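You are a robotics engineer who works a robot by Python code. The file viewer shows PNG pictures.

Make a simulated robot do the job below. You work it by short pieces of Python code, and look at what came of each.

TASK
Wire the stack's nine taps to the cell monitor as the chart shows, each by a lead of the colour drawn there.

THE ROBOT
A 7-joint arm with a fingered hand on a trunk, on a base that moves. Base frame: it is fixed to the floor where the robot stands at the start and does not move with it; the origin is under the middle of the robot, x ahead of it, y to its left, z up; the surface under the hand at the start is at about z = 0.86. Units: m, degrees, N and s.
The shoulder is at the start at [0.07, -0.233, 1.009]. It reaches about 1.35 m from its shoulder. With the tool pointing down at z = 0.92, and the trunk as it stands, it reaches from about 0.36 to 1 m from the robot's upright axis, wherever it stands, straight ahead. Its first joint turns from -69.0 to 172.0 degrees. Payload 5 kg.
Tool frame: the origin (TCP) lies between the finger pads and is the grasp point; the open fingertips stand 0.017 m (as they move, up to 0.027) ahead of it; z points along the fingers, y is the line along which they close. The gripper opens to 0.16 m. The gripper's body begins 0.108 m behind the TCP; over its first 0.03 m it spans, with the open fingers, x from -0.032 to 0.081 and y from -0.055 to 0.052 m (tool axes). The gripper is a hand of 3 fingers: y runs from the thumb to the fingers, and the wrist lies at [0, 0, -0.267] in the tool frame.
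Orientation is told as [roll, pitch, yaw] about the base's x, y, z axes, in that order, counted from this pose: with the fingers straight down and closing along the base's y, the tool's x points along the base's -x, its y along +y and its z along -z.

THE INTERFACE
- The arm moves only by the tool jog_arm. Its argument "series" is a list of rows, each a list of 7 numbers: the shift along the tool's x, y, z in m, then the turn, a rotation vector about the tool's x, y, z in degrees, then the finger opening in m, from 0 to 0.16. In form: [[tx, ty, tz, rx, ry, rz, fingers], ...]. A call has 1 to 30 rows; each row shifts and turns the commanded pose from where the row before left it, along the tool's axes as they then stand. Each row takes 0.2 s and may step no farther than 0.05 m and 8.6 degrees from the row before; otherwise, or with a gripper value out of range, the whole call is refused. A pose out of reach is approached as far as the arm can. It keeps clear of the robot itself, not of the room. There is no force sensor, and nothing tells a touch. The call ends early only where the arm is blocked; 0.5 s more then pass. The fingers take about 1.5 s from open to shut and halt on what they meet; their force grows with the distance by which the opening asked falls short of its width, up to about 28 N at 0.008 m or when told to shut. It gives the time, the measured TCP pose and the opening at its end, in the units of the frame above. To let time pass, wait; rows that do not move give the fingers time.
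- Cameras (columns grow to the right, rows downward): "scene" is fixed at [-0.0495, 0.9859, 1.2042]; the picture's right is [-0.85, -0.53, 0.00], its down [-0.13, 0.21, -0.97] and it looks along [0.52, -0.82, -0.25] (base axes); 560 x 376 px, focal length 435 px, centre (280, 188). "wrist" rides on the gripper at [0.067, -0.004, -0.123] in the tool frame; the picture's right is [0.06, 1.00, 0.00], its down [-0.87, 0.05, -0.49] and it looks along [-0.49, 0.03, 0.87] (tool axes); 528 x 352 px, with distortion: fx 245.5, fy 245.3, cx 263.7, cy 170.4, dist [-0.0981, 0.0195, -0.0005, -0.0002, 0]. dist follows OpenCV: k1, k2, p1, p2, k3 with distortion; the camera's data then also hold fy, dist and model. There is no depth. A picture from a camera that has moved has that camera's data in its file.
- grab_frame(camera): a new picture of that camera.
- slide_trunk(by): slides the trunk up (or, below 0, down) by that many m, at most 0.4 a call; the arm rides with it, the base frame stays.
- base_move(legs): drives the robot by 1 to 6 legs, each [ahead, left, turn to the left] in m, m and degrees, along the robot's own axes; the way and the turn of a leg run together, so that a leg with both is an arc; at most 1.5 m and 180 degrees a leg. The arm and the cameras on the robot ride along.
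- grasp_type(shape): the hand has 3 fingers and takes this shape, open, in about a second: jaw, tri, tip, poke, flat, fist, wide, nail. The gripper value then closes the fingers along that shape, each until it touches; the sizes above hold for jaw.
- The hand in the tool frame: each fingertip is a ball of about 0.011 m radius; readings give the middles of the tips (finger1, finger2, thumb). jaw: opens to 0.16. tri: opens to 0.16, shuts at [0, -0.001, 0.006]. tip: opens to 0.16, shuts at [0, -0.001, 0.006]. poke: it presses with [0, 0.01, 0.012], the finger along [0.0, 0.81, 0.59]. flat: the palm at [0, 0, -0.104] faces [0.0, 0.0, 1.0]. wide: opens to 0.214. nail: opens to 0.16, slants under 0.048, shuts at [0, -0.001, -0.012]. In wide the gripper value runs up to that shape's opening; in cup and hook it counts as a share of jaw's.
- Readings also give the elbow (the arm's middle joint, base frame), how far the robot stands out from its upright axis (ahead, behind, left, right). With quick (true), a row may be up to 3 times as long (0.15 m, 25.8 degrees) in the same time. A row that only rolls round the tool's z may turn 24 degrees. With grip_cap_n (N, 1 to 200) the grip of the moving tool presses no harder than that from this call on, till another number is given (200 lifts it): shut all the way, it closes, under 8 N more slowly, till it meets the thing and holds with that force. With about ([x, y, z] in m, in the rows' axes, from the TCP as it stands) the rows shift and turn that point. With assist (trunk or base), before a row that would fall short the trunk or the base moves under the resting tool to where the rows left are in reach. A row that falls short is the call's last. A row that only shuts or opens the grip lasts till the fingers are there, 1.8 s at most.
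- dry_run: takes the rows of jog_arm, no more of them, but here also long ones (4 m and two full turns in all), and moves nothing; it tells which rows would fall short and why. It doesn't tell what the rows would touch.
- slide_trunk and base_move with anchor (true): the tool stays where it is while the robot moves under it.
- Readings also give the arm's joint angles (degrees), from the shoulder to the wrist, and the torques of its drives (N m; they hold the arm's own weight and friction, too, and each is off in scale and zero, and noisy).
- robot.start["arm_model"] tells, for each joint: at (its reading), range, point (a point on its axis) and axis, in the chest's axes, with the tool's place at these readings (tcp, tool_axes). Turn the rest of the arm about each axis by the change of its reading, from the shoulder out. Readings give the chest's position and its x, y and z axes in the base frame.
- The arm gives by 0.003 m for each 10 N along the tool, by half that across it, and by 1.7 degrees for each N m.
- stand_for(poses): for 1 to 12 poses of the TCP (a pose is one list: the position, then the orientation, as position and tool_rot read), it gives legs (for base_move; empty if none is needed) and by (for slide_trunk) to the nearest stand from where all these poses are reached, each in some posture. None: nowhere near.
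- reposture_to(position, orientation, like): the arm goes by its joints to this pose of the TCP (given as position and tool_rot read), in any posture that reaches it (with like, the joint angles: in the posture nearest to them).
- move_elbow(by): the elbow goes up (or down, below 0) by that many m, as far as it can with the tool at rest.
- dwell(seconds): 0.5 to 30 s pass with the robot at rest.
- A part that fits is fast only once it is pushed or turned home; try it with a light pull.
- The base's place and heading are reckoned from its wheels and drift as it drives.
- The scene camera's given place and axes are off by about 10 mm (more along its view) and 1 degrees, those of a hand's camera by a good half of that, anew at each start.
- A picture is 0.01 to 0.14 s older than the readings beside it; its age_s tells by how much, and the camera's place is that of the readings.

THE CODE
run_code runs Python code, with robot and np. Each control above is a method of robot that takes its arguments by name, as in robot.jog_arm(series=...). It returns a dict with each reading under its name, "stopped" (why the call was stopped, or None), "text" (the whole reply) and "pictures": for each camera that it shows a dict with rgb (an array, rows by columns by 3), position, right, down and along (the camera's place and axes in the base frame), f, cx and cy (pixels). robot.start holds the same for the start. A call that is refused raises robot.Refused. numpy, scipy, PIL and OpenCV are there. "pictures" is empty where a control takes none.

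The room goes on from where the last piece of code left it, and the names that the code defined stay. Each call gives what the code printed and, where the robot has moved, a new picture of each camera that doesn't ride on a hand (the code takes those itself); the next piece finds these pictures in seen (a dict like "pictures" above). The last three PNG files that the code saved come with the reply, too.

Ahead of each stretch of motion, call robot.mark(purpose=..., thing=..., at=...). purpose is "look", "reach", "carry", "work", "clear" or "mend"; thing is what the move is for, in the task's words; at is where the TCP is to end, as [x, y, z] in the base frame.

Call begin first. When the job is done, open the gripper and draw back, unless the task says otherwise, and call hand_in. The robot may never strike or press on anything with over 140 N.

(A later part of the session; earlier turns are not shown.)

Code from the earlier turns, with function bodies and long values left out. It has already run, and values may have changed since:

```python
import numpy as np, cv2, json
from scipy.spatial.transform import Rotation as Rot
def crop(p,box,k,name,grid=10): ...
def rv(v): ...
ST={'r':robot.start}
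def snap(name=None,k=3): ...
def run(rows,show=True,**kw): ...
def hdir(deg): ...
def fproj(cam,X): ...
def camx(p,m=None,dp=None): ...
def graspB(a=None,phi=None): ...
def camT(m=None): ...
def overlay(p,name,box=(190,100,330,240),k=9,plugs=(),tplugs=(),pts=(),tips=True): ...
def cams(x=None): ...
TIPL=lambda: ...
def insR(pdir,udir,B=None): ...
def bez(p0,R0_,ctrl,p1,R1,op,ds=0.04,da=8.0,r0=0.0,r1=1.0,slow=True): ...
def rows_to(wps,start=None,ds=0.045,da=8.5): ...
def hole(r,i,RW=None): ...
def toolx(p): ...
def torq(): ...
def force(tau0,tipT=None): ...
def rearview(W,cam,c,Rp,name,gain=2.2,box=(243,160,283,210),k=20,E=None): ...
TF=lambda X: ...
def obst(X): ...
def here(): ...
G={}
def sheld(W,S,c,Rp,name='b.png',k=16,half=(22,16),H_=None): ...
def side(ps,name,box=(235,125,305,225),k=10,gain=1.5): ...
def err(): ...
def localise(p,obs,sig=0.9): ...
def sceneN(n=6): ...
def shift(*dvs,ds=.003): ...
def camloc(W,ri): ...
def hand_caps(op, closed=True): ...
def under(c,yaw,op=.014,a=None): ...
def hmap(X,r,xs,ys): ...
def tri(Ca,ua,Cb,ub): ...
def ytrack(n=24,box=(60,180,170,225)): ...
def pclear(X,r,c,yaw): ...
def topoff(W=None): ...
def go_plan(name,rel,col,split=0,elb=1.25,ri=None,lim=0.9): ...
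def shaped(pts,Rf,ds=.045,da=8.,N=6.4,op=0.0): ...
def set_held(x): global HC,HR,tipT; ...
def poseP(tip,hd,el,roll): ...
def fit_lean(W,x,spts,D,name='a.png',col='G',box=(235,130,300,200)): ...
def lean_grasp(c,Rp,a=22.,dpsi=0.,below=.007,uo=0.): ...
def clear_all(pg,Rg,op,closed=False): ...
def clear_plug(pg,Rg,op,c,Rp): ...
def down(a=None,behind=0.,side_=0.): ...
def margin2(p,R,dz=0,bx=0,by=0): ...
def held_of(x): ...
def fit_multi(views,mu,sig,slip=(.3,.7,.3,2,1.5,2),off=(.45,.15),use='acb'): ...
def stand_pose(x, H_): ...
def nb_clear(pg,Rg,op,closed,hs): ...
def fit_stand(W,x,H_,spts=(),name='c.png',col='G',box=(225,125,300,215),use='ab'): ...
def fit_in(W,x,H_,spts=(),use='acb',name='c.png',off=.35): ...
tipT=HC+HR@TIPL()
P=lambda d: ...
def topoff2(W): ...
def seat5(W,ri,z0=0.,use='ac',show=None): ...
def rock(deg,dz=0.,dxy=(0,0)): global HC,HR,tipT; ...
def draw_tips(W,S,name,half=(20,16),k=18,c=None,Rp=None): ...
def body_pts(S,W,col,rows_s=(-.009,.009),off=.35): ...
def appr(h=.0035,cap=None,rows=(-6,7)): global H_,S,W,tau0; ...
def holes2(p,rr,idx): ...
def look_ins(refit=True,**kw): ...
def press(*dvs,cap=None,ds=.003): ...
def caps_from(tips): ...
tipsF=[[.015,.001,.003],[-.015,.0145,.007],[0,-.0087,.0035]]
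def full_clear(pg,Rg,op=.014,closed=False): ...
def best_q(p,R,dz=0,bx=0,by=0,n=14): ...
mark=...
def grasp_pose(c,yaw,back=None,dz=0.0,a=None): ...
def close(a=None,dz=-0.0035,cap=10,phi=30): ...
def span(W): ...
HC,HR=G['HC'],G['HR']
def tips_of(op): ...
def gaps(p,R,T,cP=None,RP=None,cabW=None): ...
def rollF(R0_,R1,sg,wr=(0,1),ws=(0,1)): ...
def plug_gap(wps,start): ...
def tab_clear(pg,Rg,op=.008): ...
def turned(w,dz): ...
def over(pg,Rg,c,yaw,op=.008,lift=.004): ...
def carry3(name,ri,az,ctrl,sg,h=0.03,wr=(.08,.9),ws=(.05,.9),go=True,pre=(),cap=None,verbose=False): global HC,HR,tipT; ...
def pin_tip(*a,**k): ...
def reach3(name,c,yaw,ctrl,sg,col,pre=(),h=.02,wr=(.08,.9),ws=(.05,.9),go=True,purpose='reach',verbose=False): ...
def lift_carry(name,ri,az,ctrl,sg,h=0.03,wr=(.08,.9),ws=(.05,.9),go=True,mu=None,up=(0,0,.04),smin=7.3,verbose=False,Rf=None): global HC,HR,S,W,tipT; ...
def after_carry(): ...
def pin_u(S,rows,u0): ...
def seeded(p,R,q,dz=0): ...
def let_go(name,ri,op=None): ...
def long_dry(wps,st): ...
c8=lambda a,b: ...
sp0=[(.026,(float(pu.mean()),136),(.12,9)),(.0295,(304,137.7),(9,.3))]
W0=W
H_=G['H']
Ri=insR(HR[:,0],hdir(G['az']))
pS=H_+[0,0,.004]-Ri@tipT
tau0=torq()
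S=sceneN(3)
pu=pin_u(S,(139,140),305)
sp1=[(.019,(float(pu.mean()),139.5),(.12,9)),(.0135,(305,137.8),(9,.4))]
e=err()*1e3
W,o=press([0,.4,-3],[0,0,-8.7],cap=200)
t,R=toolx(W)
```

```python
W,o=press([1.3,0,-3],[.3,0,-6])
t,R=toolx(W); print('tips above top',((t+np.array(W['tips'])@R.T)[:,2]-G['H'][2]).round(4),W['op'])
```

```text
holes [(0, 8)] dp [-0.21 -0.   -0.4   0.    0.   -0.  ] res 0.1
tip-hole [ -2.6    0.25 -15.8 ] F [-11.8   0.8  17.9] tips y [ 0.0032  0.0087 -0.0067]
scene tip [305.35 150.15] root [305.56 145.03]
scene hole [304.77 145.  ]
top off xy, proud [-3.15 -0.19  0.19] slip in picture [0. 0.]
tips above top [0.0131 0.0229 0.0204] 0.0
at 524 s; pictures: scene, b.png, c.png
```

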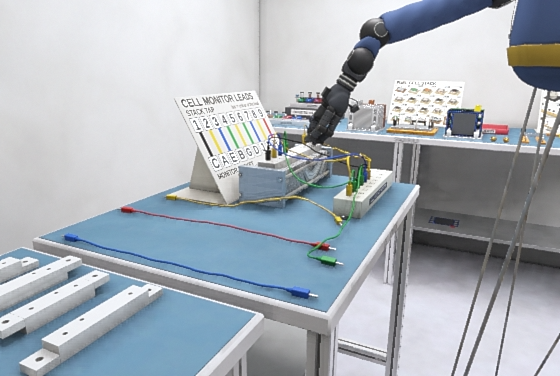

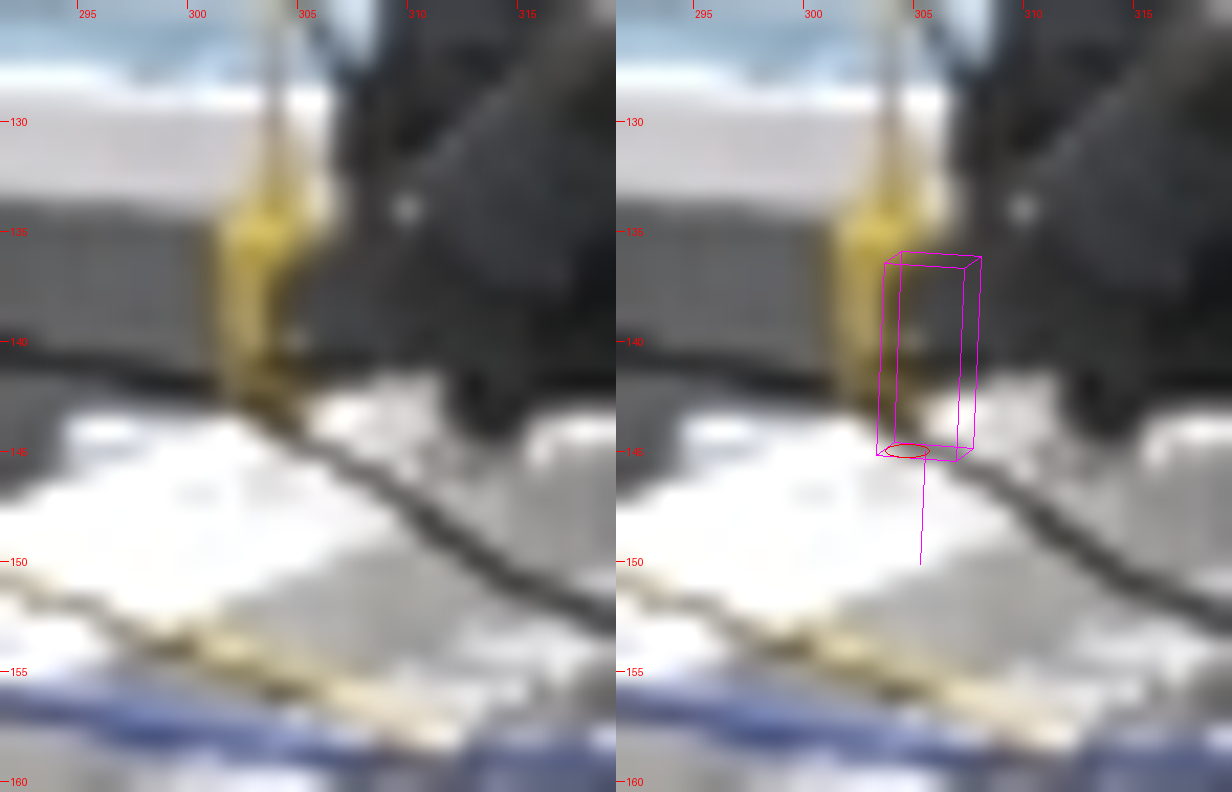

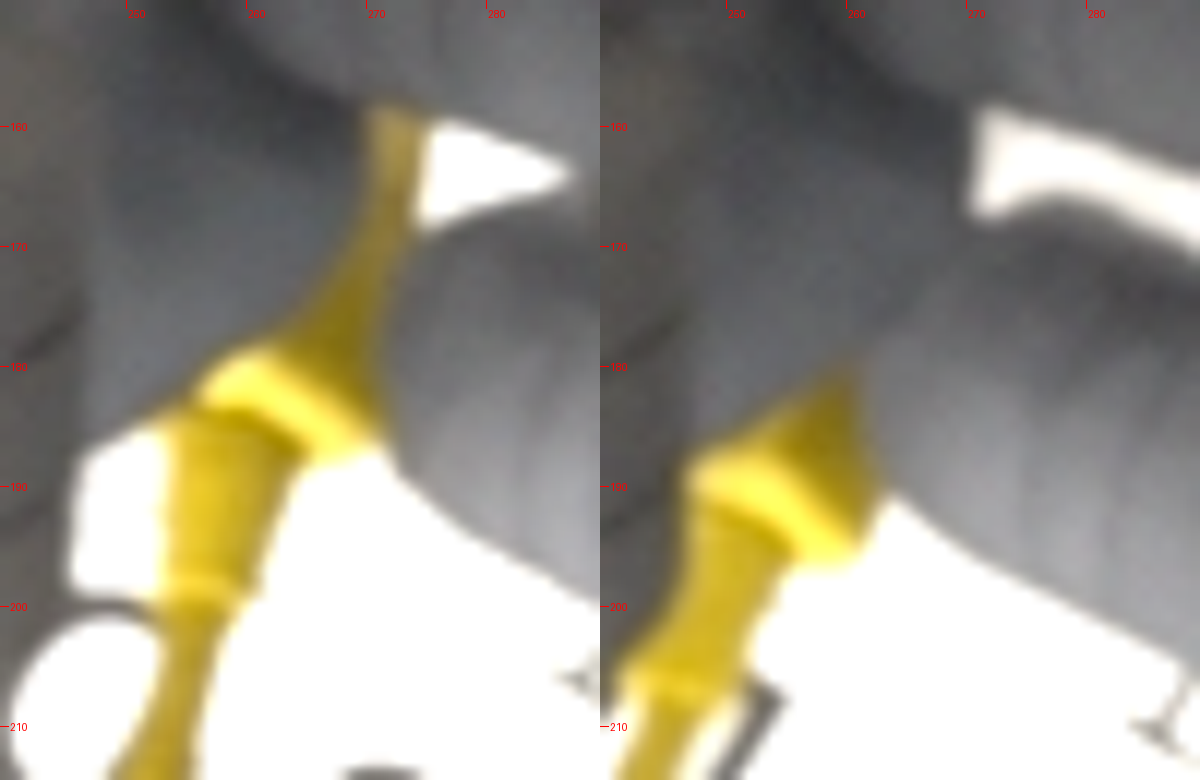

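```python
t,R=here(); mark('mend','yellow plug standing in tap 8',t+[0,0,.007])
run(rows_to([(t+[-.003,-.001,.008],R,.022)],start=(t,R)),False)
W=snap(); localise(W,holes2(W,0,range(9))); S=sceneN(3); crop(W,(200,90,340,230),7,'a.png'); crop(S,(290,120,320,155),26,'b.png',grid=5)
x=fit_stand(W,[11,0,0,-160,0,0],G['H'],col='Y'); print(force(tau0,tipT).round(1))
```

```text
holes [] dp [0.  0.3 0.  0.  0.  0. ] res None
[  10.3    2.9    1.3 -158.7    2.1   -0.2] +- [0.9 1.3 1.8 2.1 0.7 0.5] 70 19 1.33
[ 1.9 -0.3  6.2]
at 525 s; pictures: scene, a.png, b.png, c.png
```

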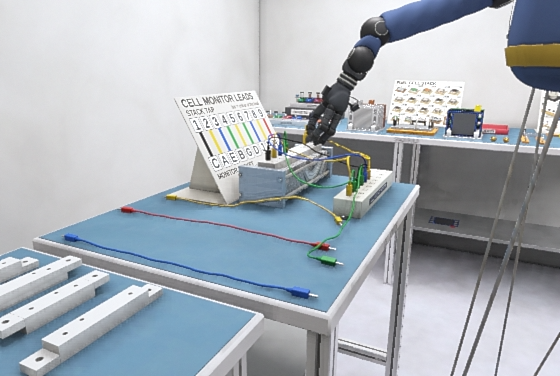

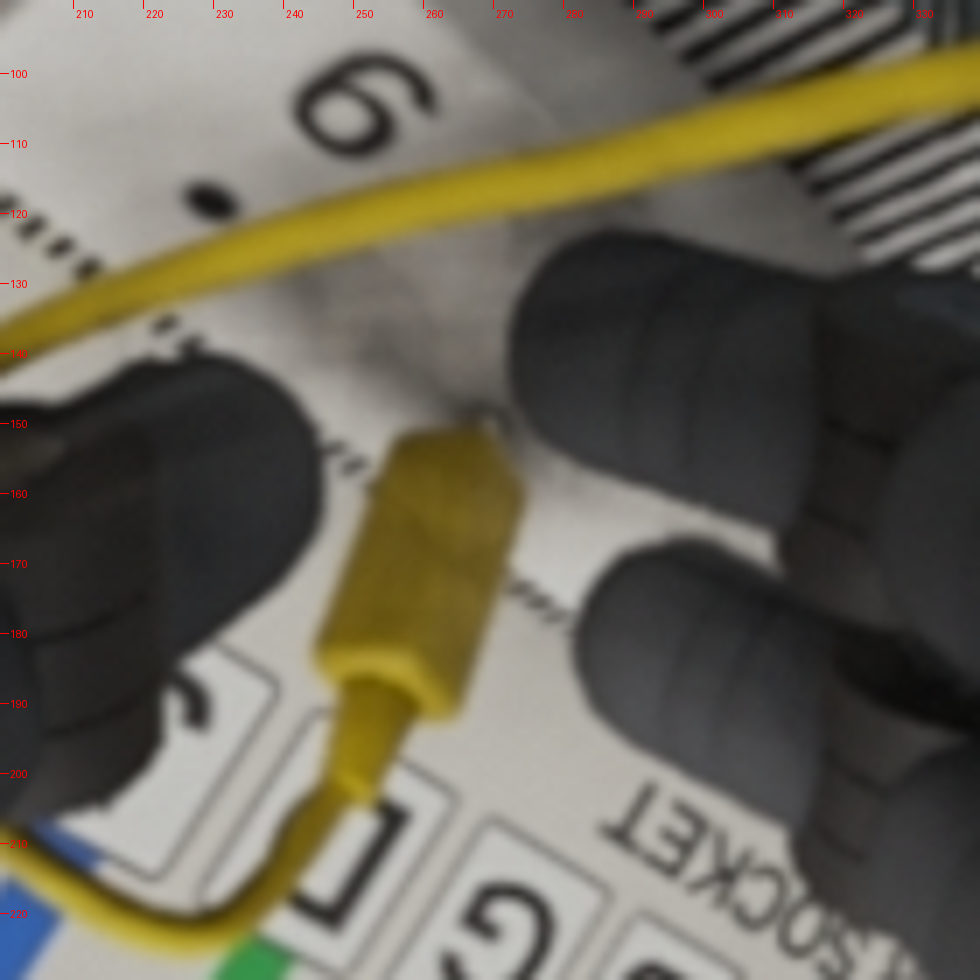

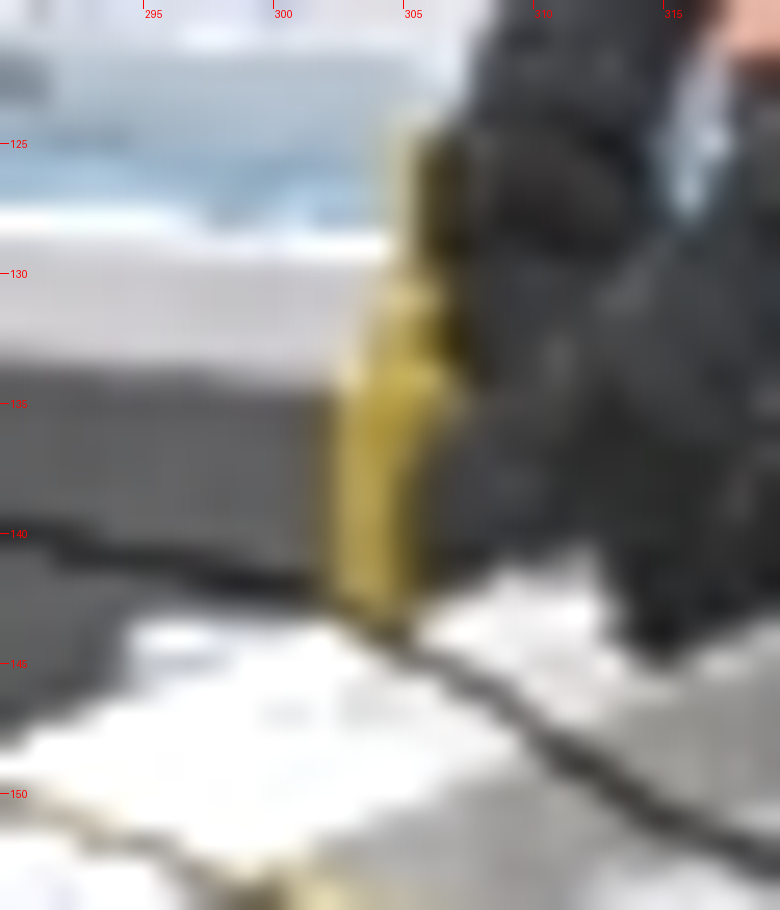

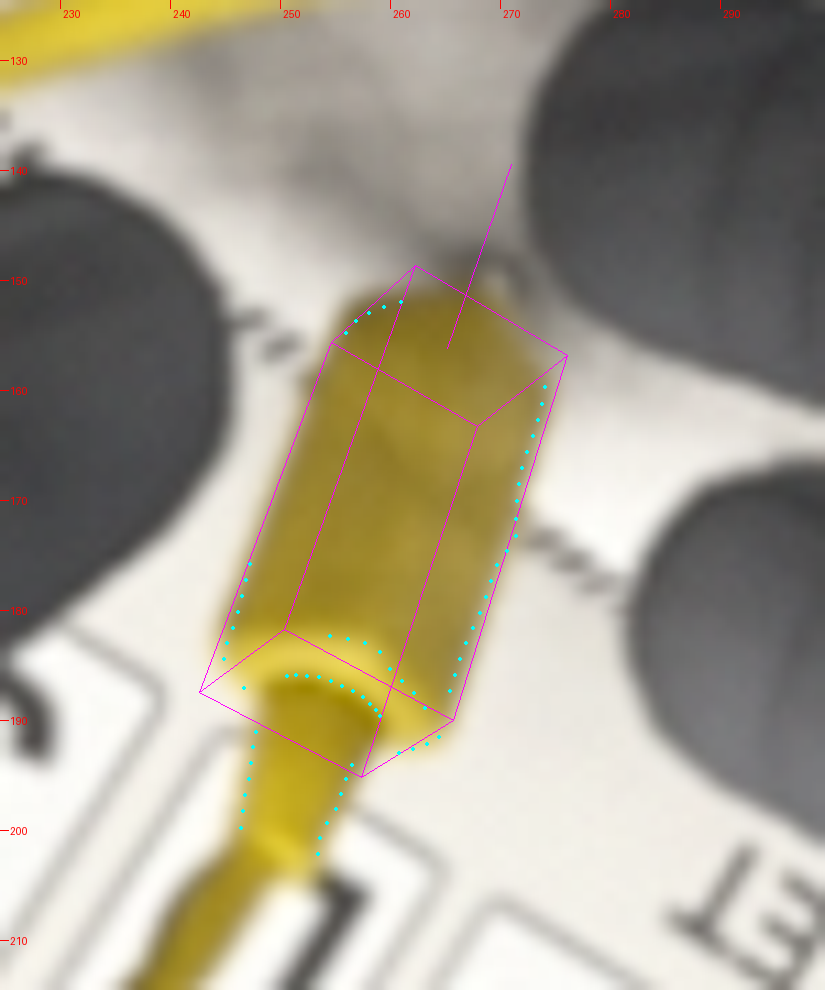

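```python
C=camx(W); u9=fproj(C,hole(0,8))[0]; print(u9)
g=W['rgb'].astype(float).mean(2)[114:124,224:236]; w=np.clip(110-g,0,None); yy,xx=np.mgrid[114:124,224:236]; m9=np.array([(xx*w).sum(),(yy*w).sum()])/w.sum(); print(m9)
localise(W,[(0,8,W,m9)])
for r0 in (-195,-125):
    x=fit_stand(W,[11,0,0,r0,0,0],G['H'],col='Y',spts=[(-.018,np.array((305.6,132.3)))],name='a.png' if r0==-195 else 'c.png')
```

```text
[230.9139 118.5205]
[229.8762 118.5972]
holes [(0, 8)] dp [-0.45  0.71 -0.23  0.    0.   -0.  ] res 0.1
[   9.5    4.     1.6 -213.3    0.2   -0.1] +- [0.4 0.7 0.8 1.5 0.3 0.3] 70 16 0.98
[   9.4    4.9    0.9 -122.1    0.4    0.1] +- [0.4 0.7 0.7 1.9 0.4 0.3] 71 19 1.08
at 525 s; pictures: a.png, c.png
```

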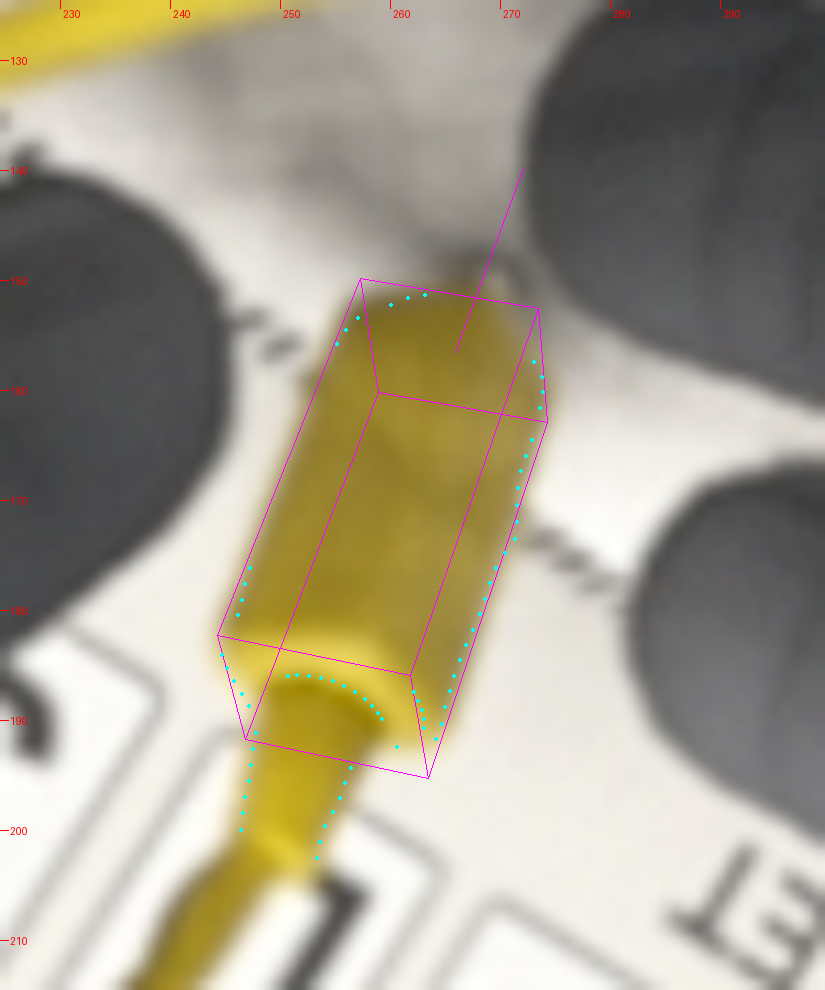

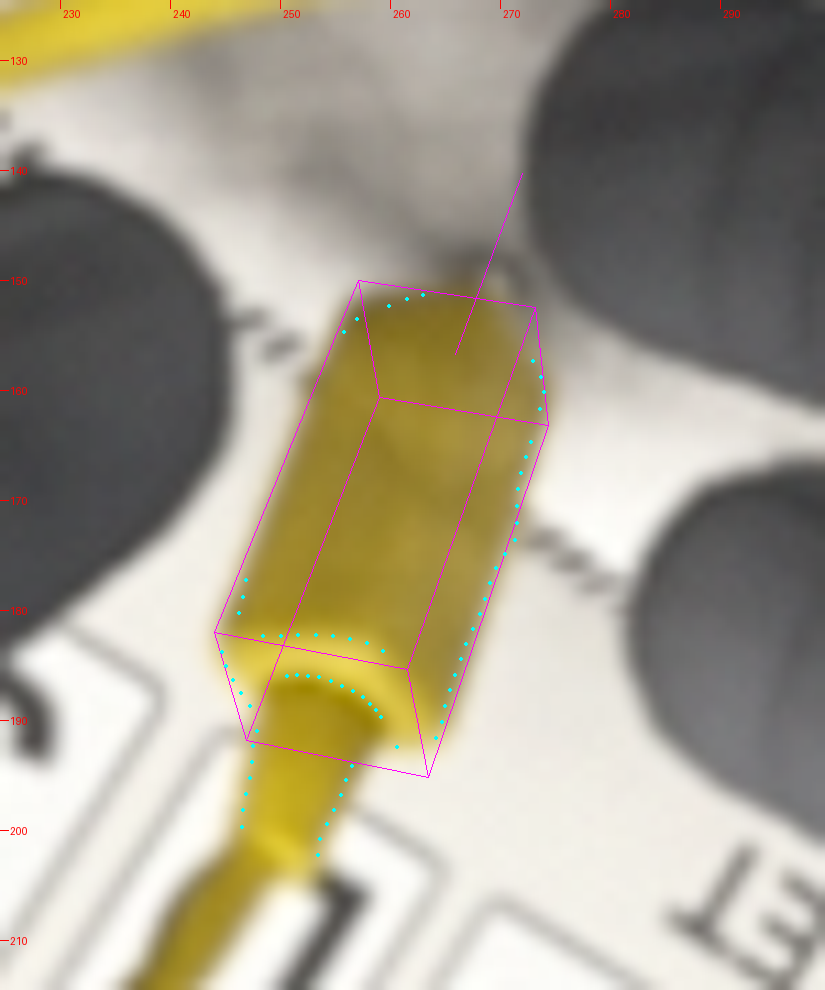

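```python
x=np.array([9.5,4.3,1.3,-197,.3,0]); cP,RP=stand_pose(x,G['H'])
pg,Rg=lean_grasp(cP,RP,a=22,dpsi=-15,below=.006,uo=-.001); u_=(Rg@graspB(22))[:,2]; print(np.degrees(np.arctan2(u_[1],u_[0])))
t,R=here(); far=np.array([[9,9,9.]])
wps=[(t+[0,0,.005],R,.022,.01)]+bez(t+[0,0,.005],R,[],pg,Rg,.022,ds=.01,da=7,slow=False)
for w in wps: print(gaps(w[0],w[1],tips_of(.022),cP,RP,far)[0],full_clear(w[0],w[1],.022))
print(((pg+np.array(tipsF)@Rg.T-cP)@(RP@rv([np.radians(-15),0,0]))*1e3).round(1)); print(robot.dry_run(series=rows_to(wps,start=(t,R)))['text'].split('\n')[0])
```

```text
178.05376617232315
[17.7, 8.1, 6.9] {'stack': 3, 'mon': 140, 'chart': 110, 'plugs': 105}
[15.7, 5.9, 7.1] {'stack': 4, 'mon': 146, 'chart': 110, 'plugs': 99}
[13.9, 4.5, 7.2] {'stack': 4, 'mon': 152, 'chart': 109, 'plugs': 92}
[12.5, 4.2, 7.1] {'stack': 5, 'mon': 159, 'chart': 109, 'plugs': 85}
[11.2, 5.0, 6.8] {'stack': 6, 'mon': 166, 'chart': 108, 'plugs': 78}
[[ -2.   11.7  17.9]
 [ -5.2 -15.6  -0.6]
 [ -8.3  12.    1.1]]
every row is in reach
at 525 s; pictures: scene
```

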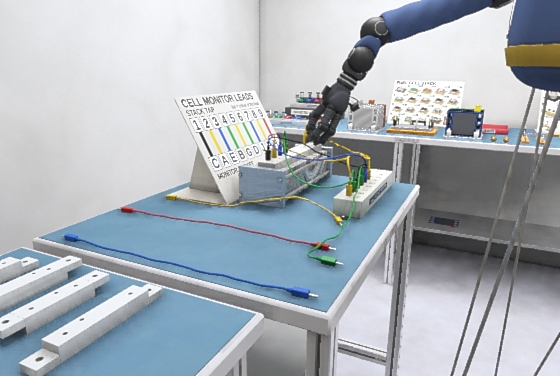

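```python
wps=[(w[0]+[0,0,.0018],*w[1:]) for w in wps]
mark('mend','yellow plug standing in tap 8',pg); run(rows_to(wps,start=(t,R)),False)
W=snap(); localise(W,holes2(W,0,range(9))); x=fit_stand(W,x,G['H'],col='Y'); cP,RP=stand_pose(x,G['H'])
t,R=toolx(W); print('closed tips would be',((t+np.array(tipsF)@R.T-cP)@np.array([RP[:,0],np.cross(u_,RP[:,0]),u_]).T*1e3).round(1), force(tau0,tipT).round(1))
```

```text
holes [(0, 7)] dp [-0.29  0.1  -0.34 -0.    0.   -0.  ] res 0.1
[  12.3    2.3    1.9 -183.3    3.8   -0.2] +- [1.  0.4 0.9 2.  0.9 0.4] 84 19 1.23
closed tips would be [[  0.3  15.1  32.7]
 [ -3.  -12.5  14.7]
 [ -5.5  15.2  15.7]] [-34.3  -1.5 -14.7]
at 527 s; pictures: scene, c.png
```

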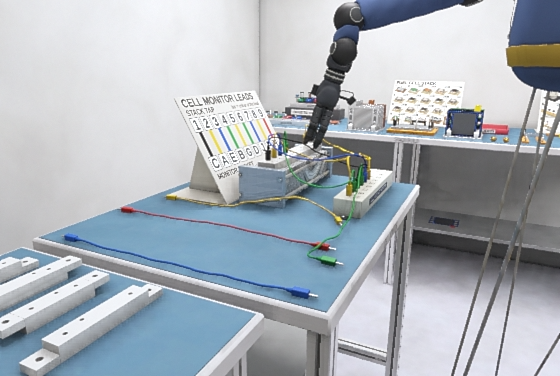

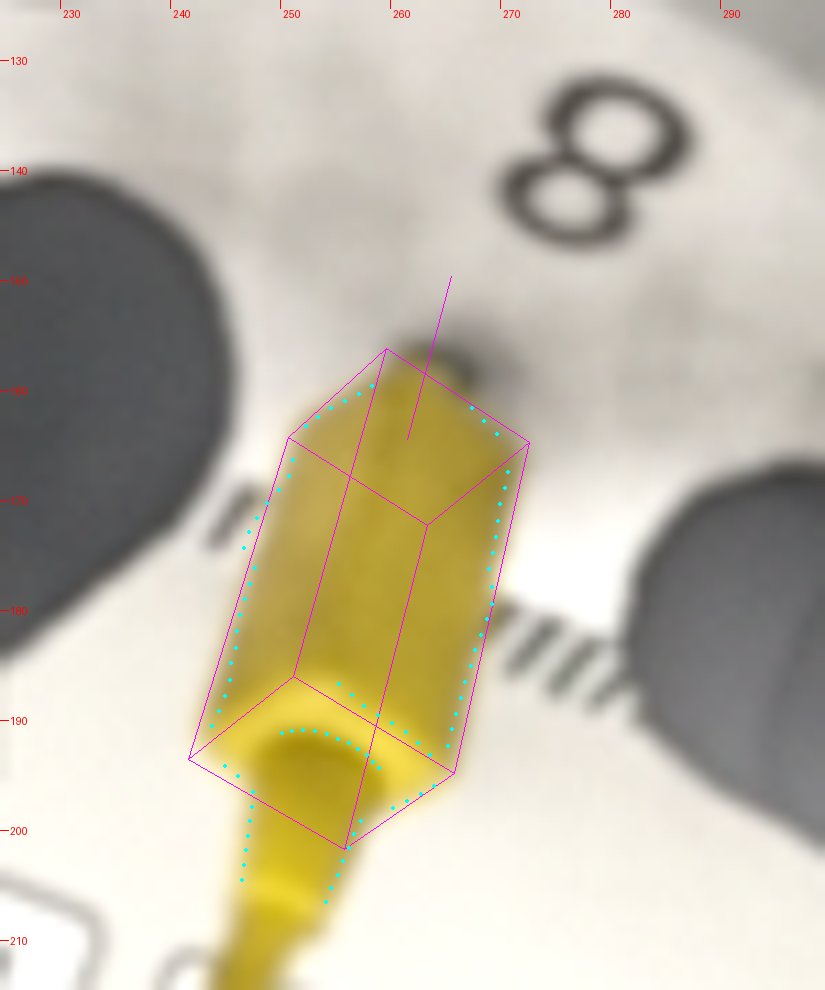

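```python
crop(W,(0,0,528,352),2,'a.png',grid=20); S=sceneN(3); crop(S,(290,110,335,165),18,'b.png',grid=5)
T=t+np.array(W['tips'])@R.T; print(np.ravel(W['tips'])); print(TF(T).round(4)); print(ST['r']['joint angles'],ST['r']['joint torques'],tau0)
print(t-pg)
```

```text
[ 0.0146  0.0323  0.0079 -0.0143  0.0228  0.0064  0.0001 -0.0229  0.0053]
[[-0.0404  0.2344  0.9789]
 [-0.0123  0.2314  0.9903]
 [-0.0074  0.2791  0.9923]]
[79.6, 59.2, -99.8, 114.1, -60.1, -25.3, 18.1] [54.74, 3.14, 46.91, -7.53, 12.27, -8.78, 0.61] [31.79 12.48 24.57  4.32  2.42 -0.43  0.03]
[-0.0113 -0.0018 -0.0046]
at 527 s; pictures: a.png, b.png
```

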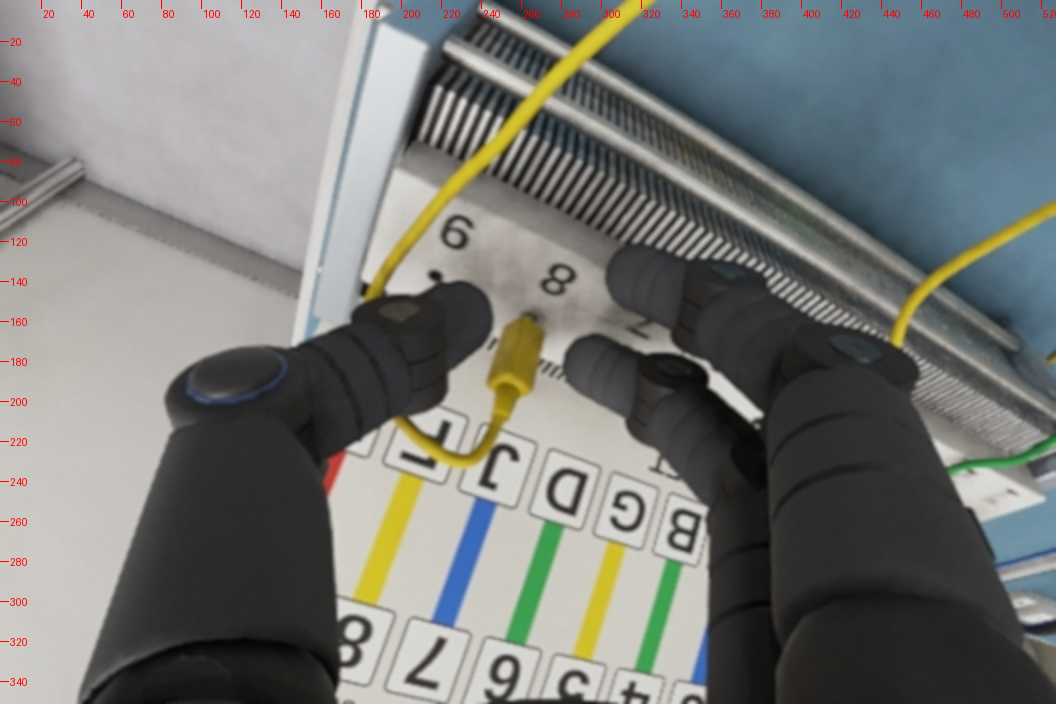

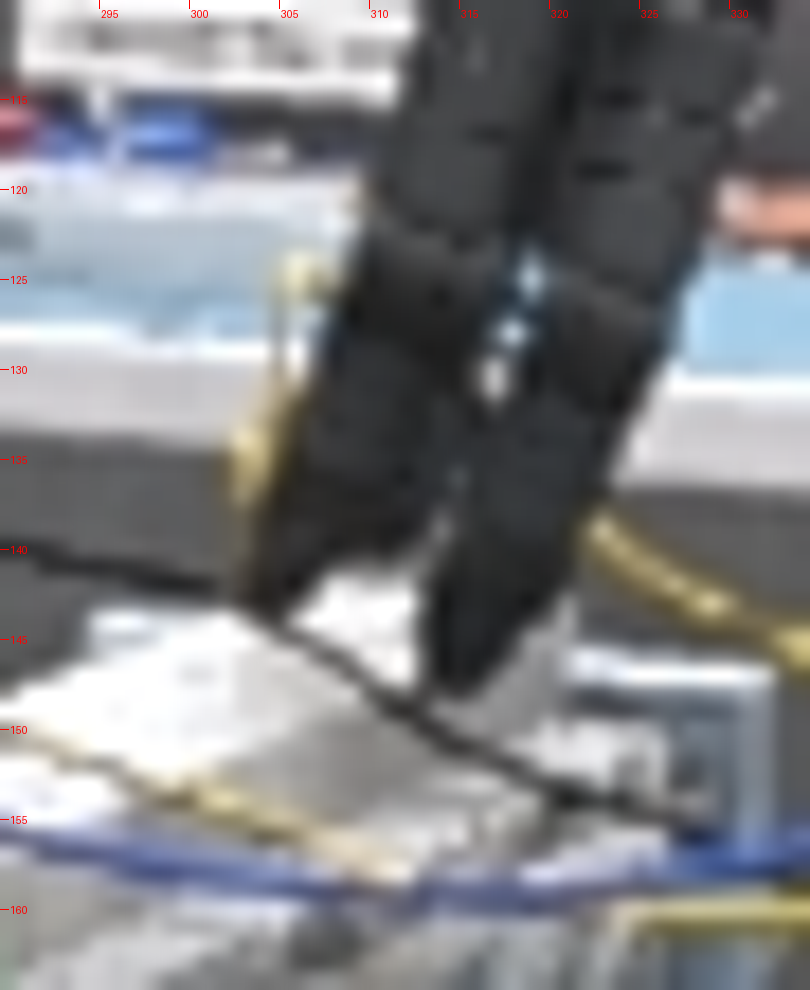

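```python
t,R=here(); mark('mend','finger caught on the tap strip edge',pg+[0,0,.008])
run(rows_to([(t+[-.011,-.001,.003],R,.022,.012),(t+[-.011,-.001,.012],R,.022,.01),(t+[-.003,0,.010],R,.022,.01)],start=(t,R)),False)
W=snap('a.png',2); localise(W,holes2(W,0,range(9))); t,R=toolx(W); print(force(tau0,tipT).round(1),(t-pg).round(4),np.ravel(W['tips']),np.degrees(Rot.from_matrix(R.T@Rg).as_rotvec()).round(1))
x=fit_stand(W,[9.5,3,1.5,-190,.3,0],G['H'],col='Y'); cP,RP=stand_pose(x,G['H'])
```

```text
holes [(0, 8)] dp [-1.2   0.19 -1.    0.    0.01 -0.  ] res 0.2
[ 1.2  3.5 -3.2] [-0.0031 -0.0001  0.008 ] [ 0.0146  0.021   0.0054 -0.0143  0.0228  0.0064  0.0001 -0.0229  0.0053] [-0.1 -0.2 -0. ]
[  13.2    1.7    1.3 -182.1    3.2    0.4] +- [1.2 0.5 0.9 2.1 0.9 0.4] 83 19 1.3
at 528 s; pictures: scene, a.png, c.png
```

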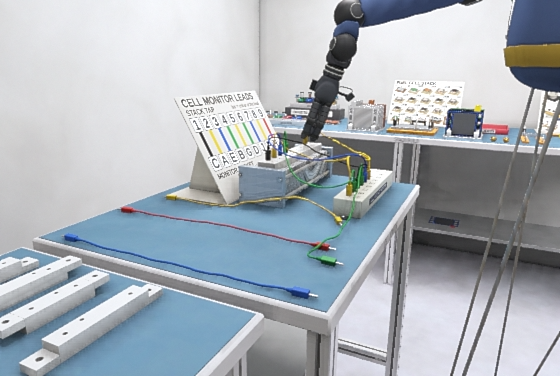

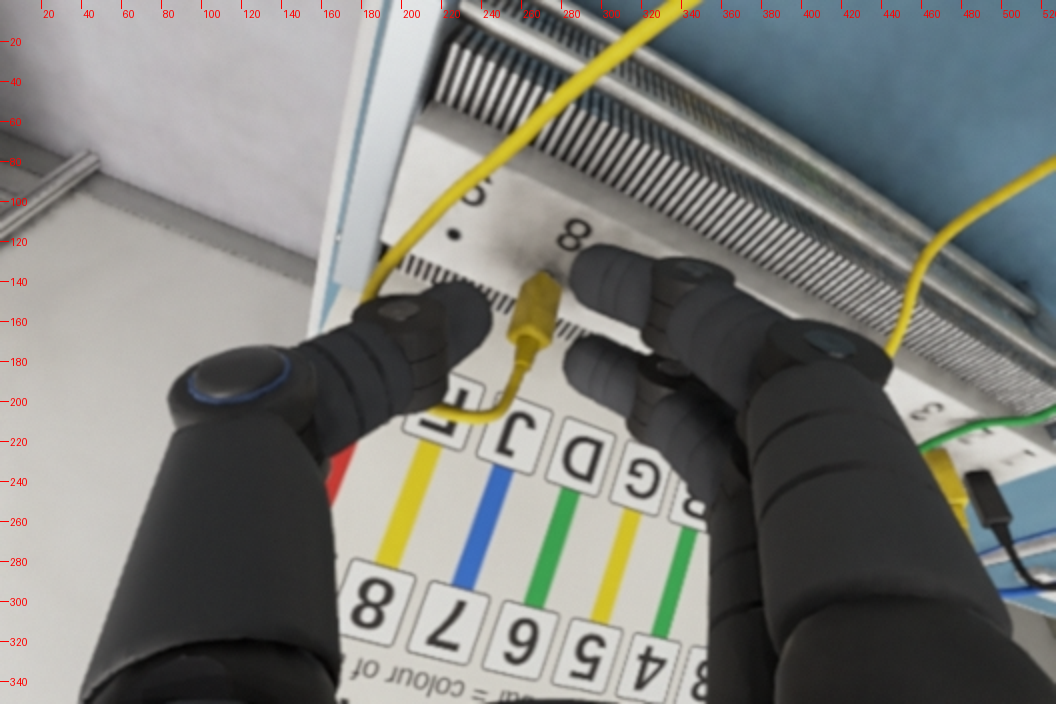

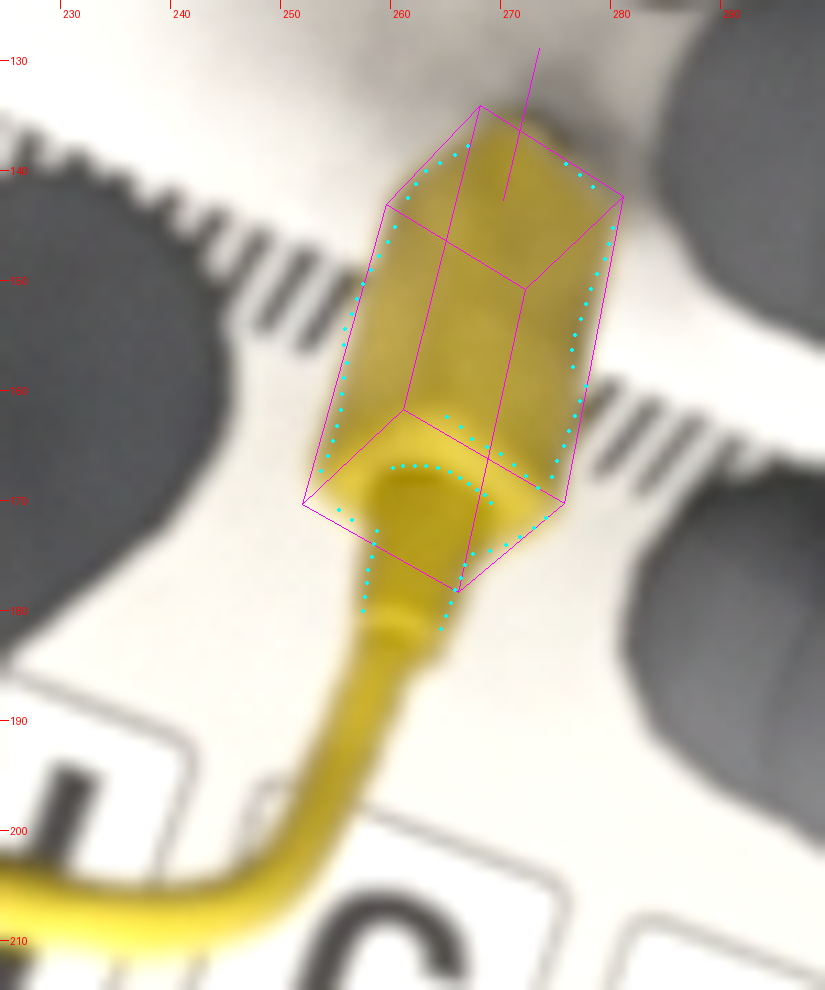

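```python
x=fit_stand(W,[9.8,3,1.5,-190,.3,0],G['H'],col='Y',spts=[(-.018,np.array((305.6,132.3)))]*2); cP,RP=stand_pose(x,G['H'])
u_=hdir(178); u_=u_-RP[:,0]*(u_@RP[:,0]); u_/=np.linalg.norm(u_); RPh=np.array([RP[:,0],np.cross(u_,RP[:,0]),u_]).T
pg,Rg=lean_grasp(cP,RPh,a=22,dpsi=0,below=.0055,uo=-.0005); t,R=here(); print((pg-t).round(4))
run(rows_to([(pg,Rg,.018,.006)],start=(t,R)),False); tau0=torq(); W=snap(); localise(W,holes2(W,0,range(9))); t,R=toolx(W)
print('closed tips would be',((t+np.array(tipsF)@R.T-cP)@RPh*1e3).round(1))
overlay(W,'a.png',box=np.array((225,125,305,215)),k=10,plugs=[(cP,RP)])
```

```text
[  10.1    2.6   -0.4 -178.9    1.1   -0.5] +- [0.5 0.4 0.7 1.9 0.5 0.2] 82 19 1.29
[ 0.0024  0.0006 -0.0082]
holes [(0, 8)] dp [-0.35  2.18 -0.16  0.01  0.    0.  ] res 0.2
closed tips would be [[ -3.2  11.   19.7]
 [ -6.3 -16.4   1.2]
 [ -9.4  11.2   3. ]]
at 529 s; pictures: scene, c.png, a.png
```

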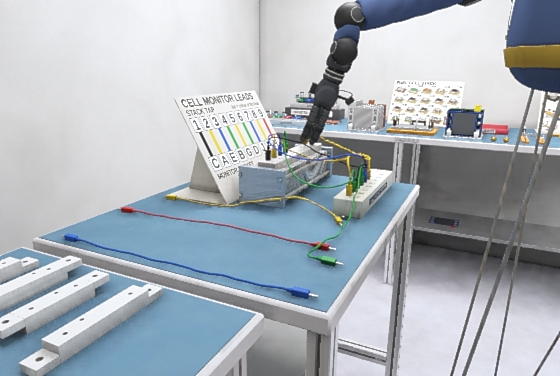

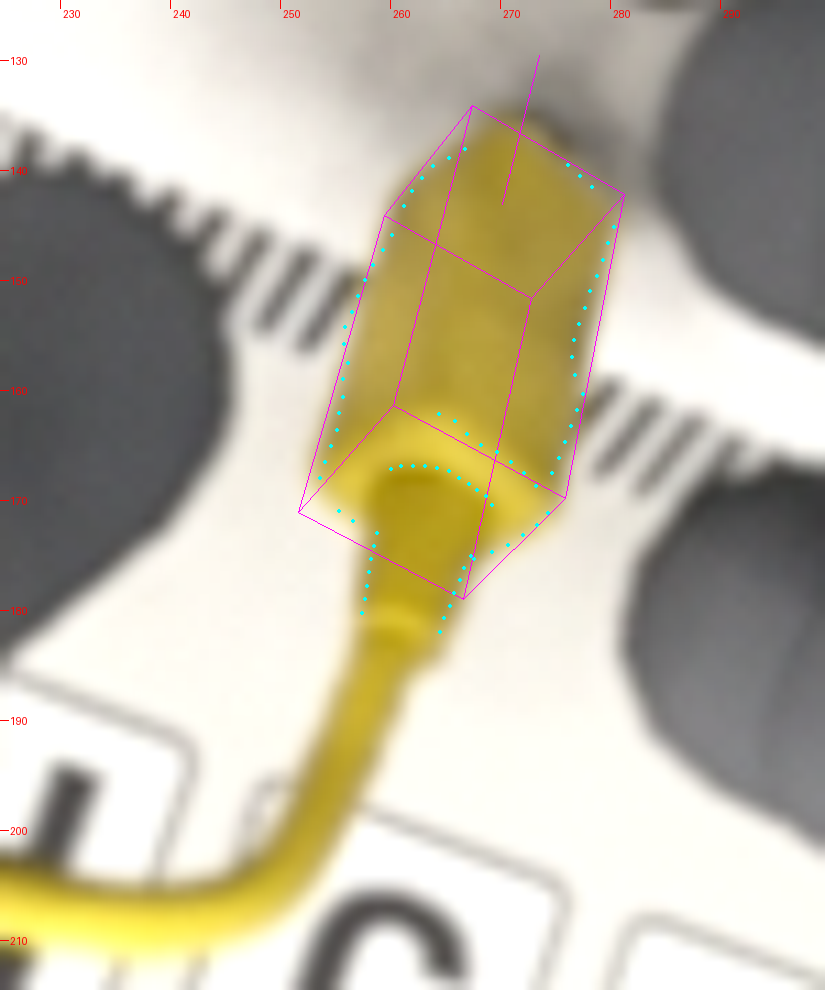

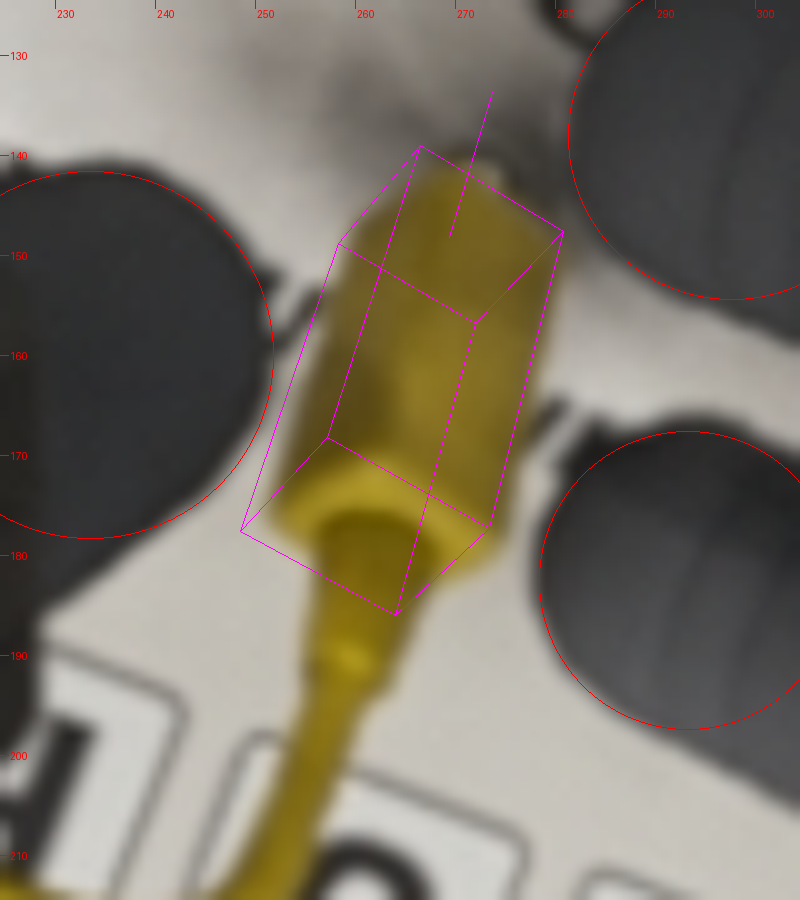

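```python
t,R=here(); t2=t-u_*.0023+[0,.0005,-.0015]
run(rows_to([(t2,R,.016,.006),(t2,R,0.0)],start=(t,R)),False,grip_cap_n=200)
W=snap(); localise(W,holes2(W,0,range(9))); t,R=toolx(W)
x=fit_in(W,[10,2.6,0,-184,0,0],G['H']); cP,RP=stand_pose(x,G['H']); HC,HR=R.T@(cP-t),R.T@RP; tipT=HC+HR@TIPL(); G.update(HC=HC,HR=HR,az=178)
print(force(tau0,tipT).round(1),((t+np.array(W['tips'])@R.T-cP)@RP*1e3).round(1),span(W)); S=sceneN(2); sheld(W,S,HC,HR,half=(14,18),k=22,H_=G['H']); G['Wa']=W
```

```text
holes [] dp [0.  0.3 0.  0.  0.  0. ] res None
[   5.     5.2   -4.6 -184.2    0.    -0.1] +- [2.4 1.3 3.1 4.2 0.4 0.4] 33 0.3
[ 0.1  0.3 -0.5] [[  6.9  10.8  14.8]
 [  2.5 -16.   -4.2]
 [ -3.3  17.1  -8.1]] ([259.9, 278.74], 18.84)
scene tip [304.56 146.58] root [305.27 141.46]
at 530 s; pictures: scene, c.png, b.png
```

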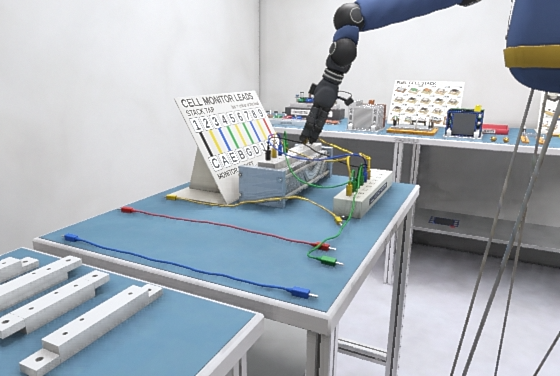

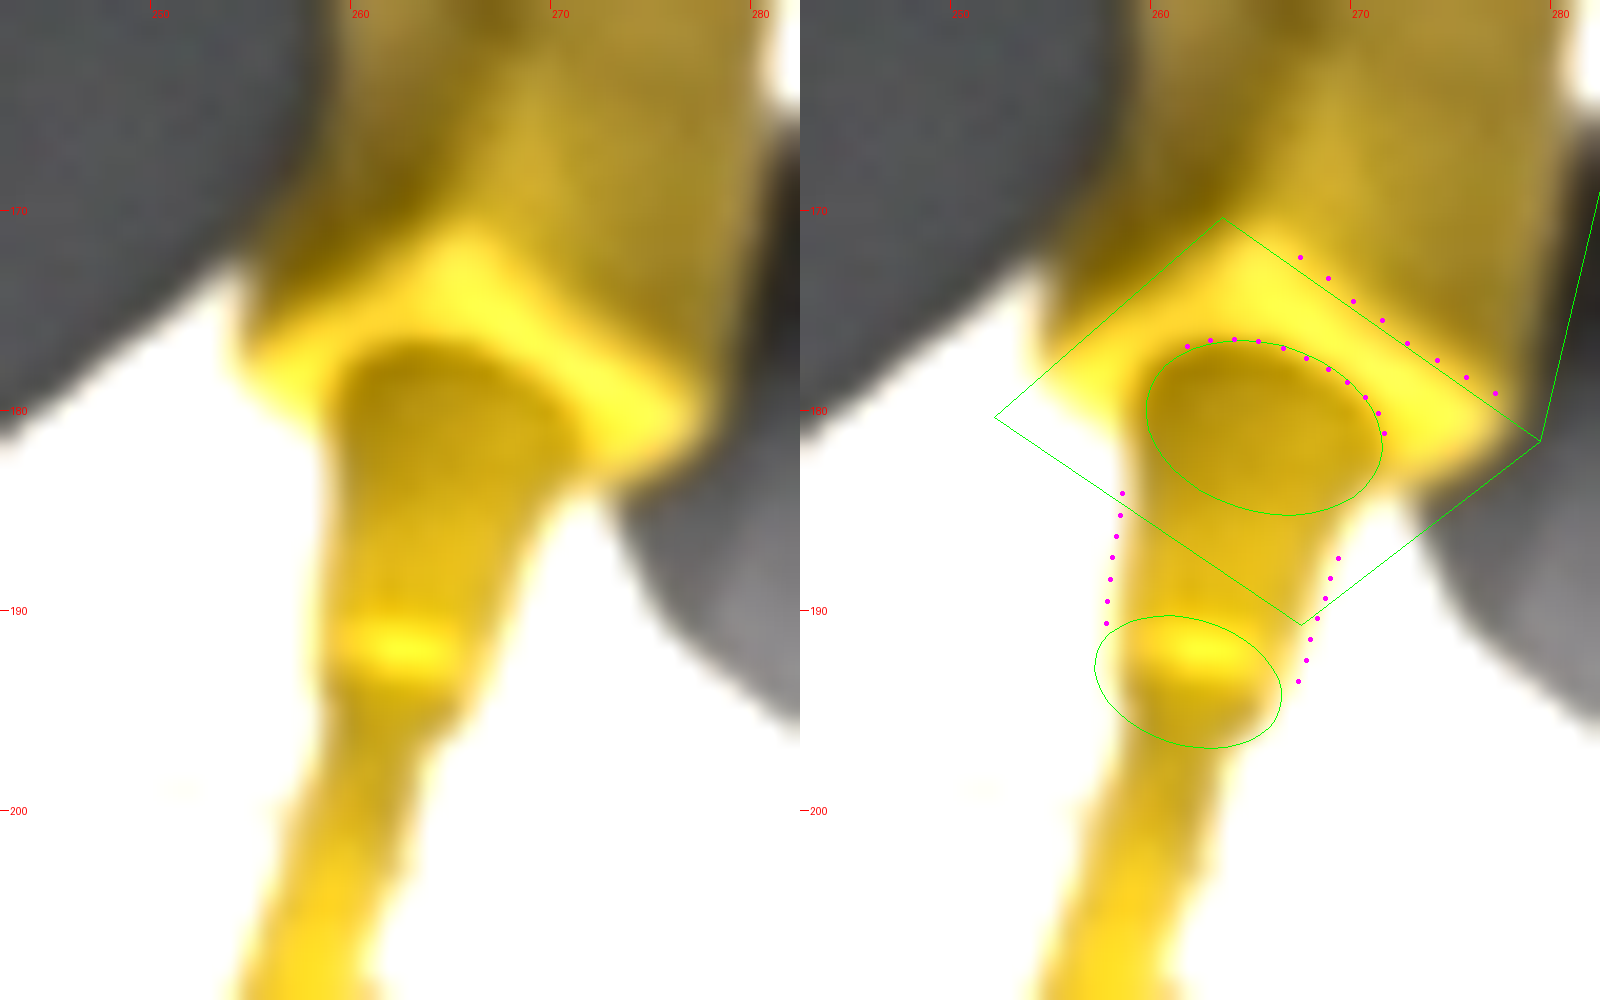

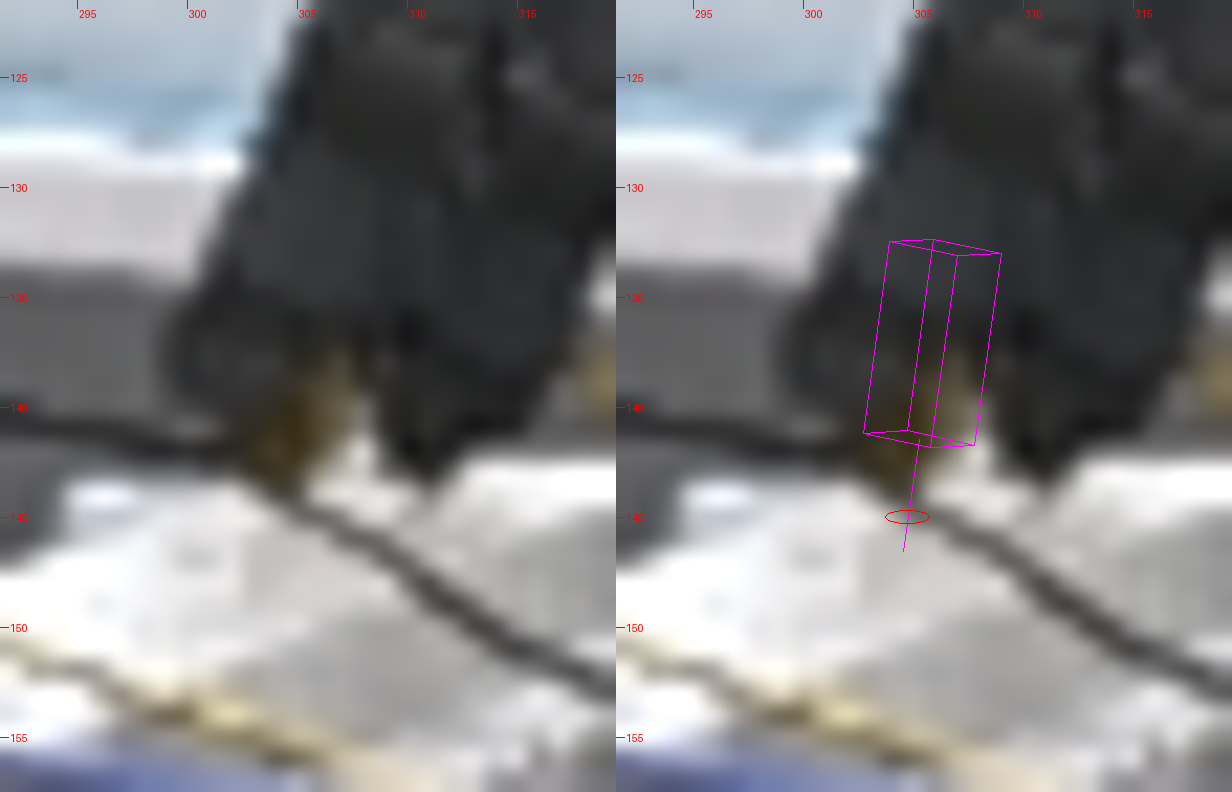

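```python
W=snap('a.png',2); print(np.ravel(W['tips']),W['op'],span(W)); localise(W,holes2(W,0,range(9))); side([G['Wa'],W],'b.png',box=(235,125,300,205),k=10,gain=1.5)
```

```text
[ 0.0162  0.0045  0.0072 -0.0152  0.0154  0.0079 -0.0007 -0.015   0.0047] 0.0038 ([259.98, 278.8], 18.82)
holes [] dp [0.  0.3 0.  0.  0.  0. ] res None
at 530 s; pictures: a.png, b.png
```

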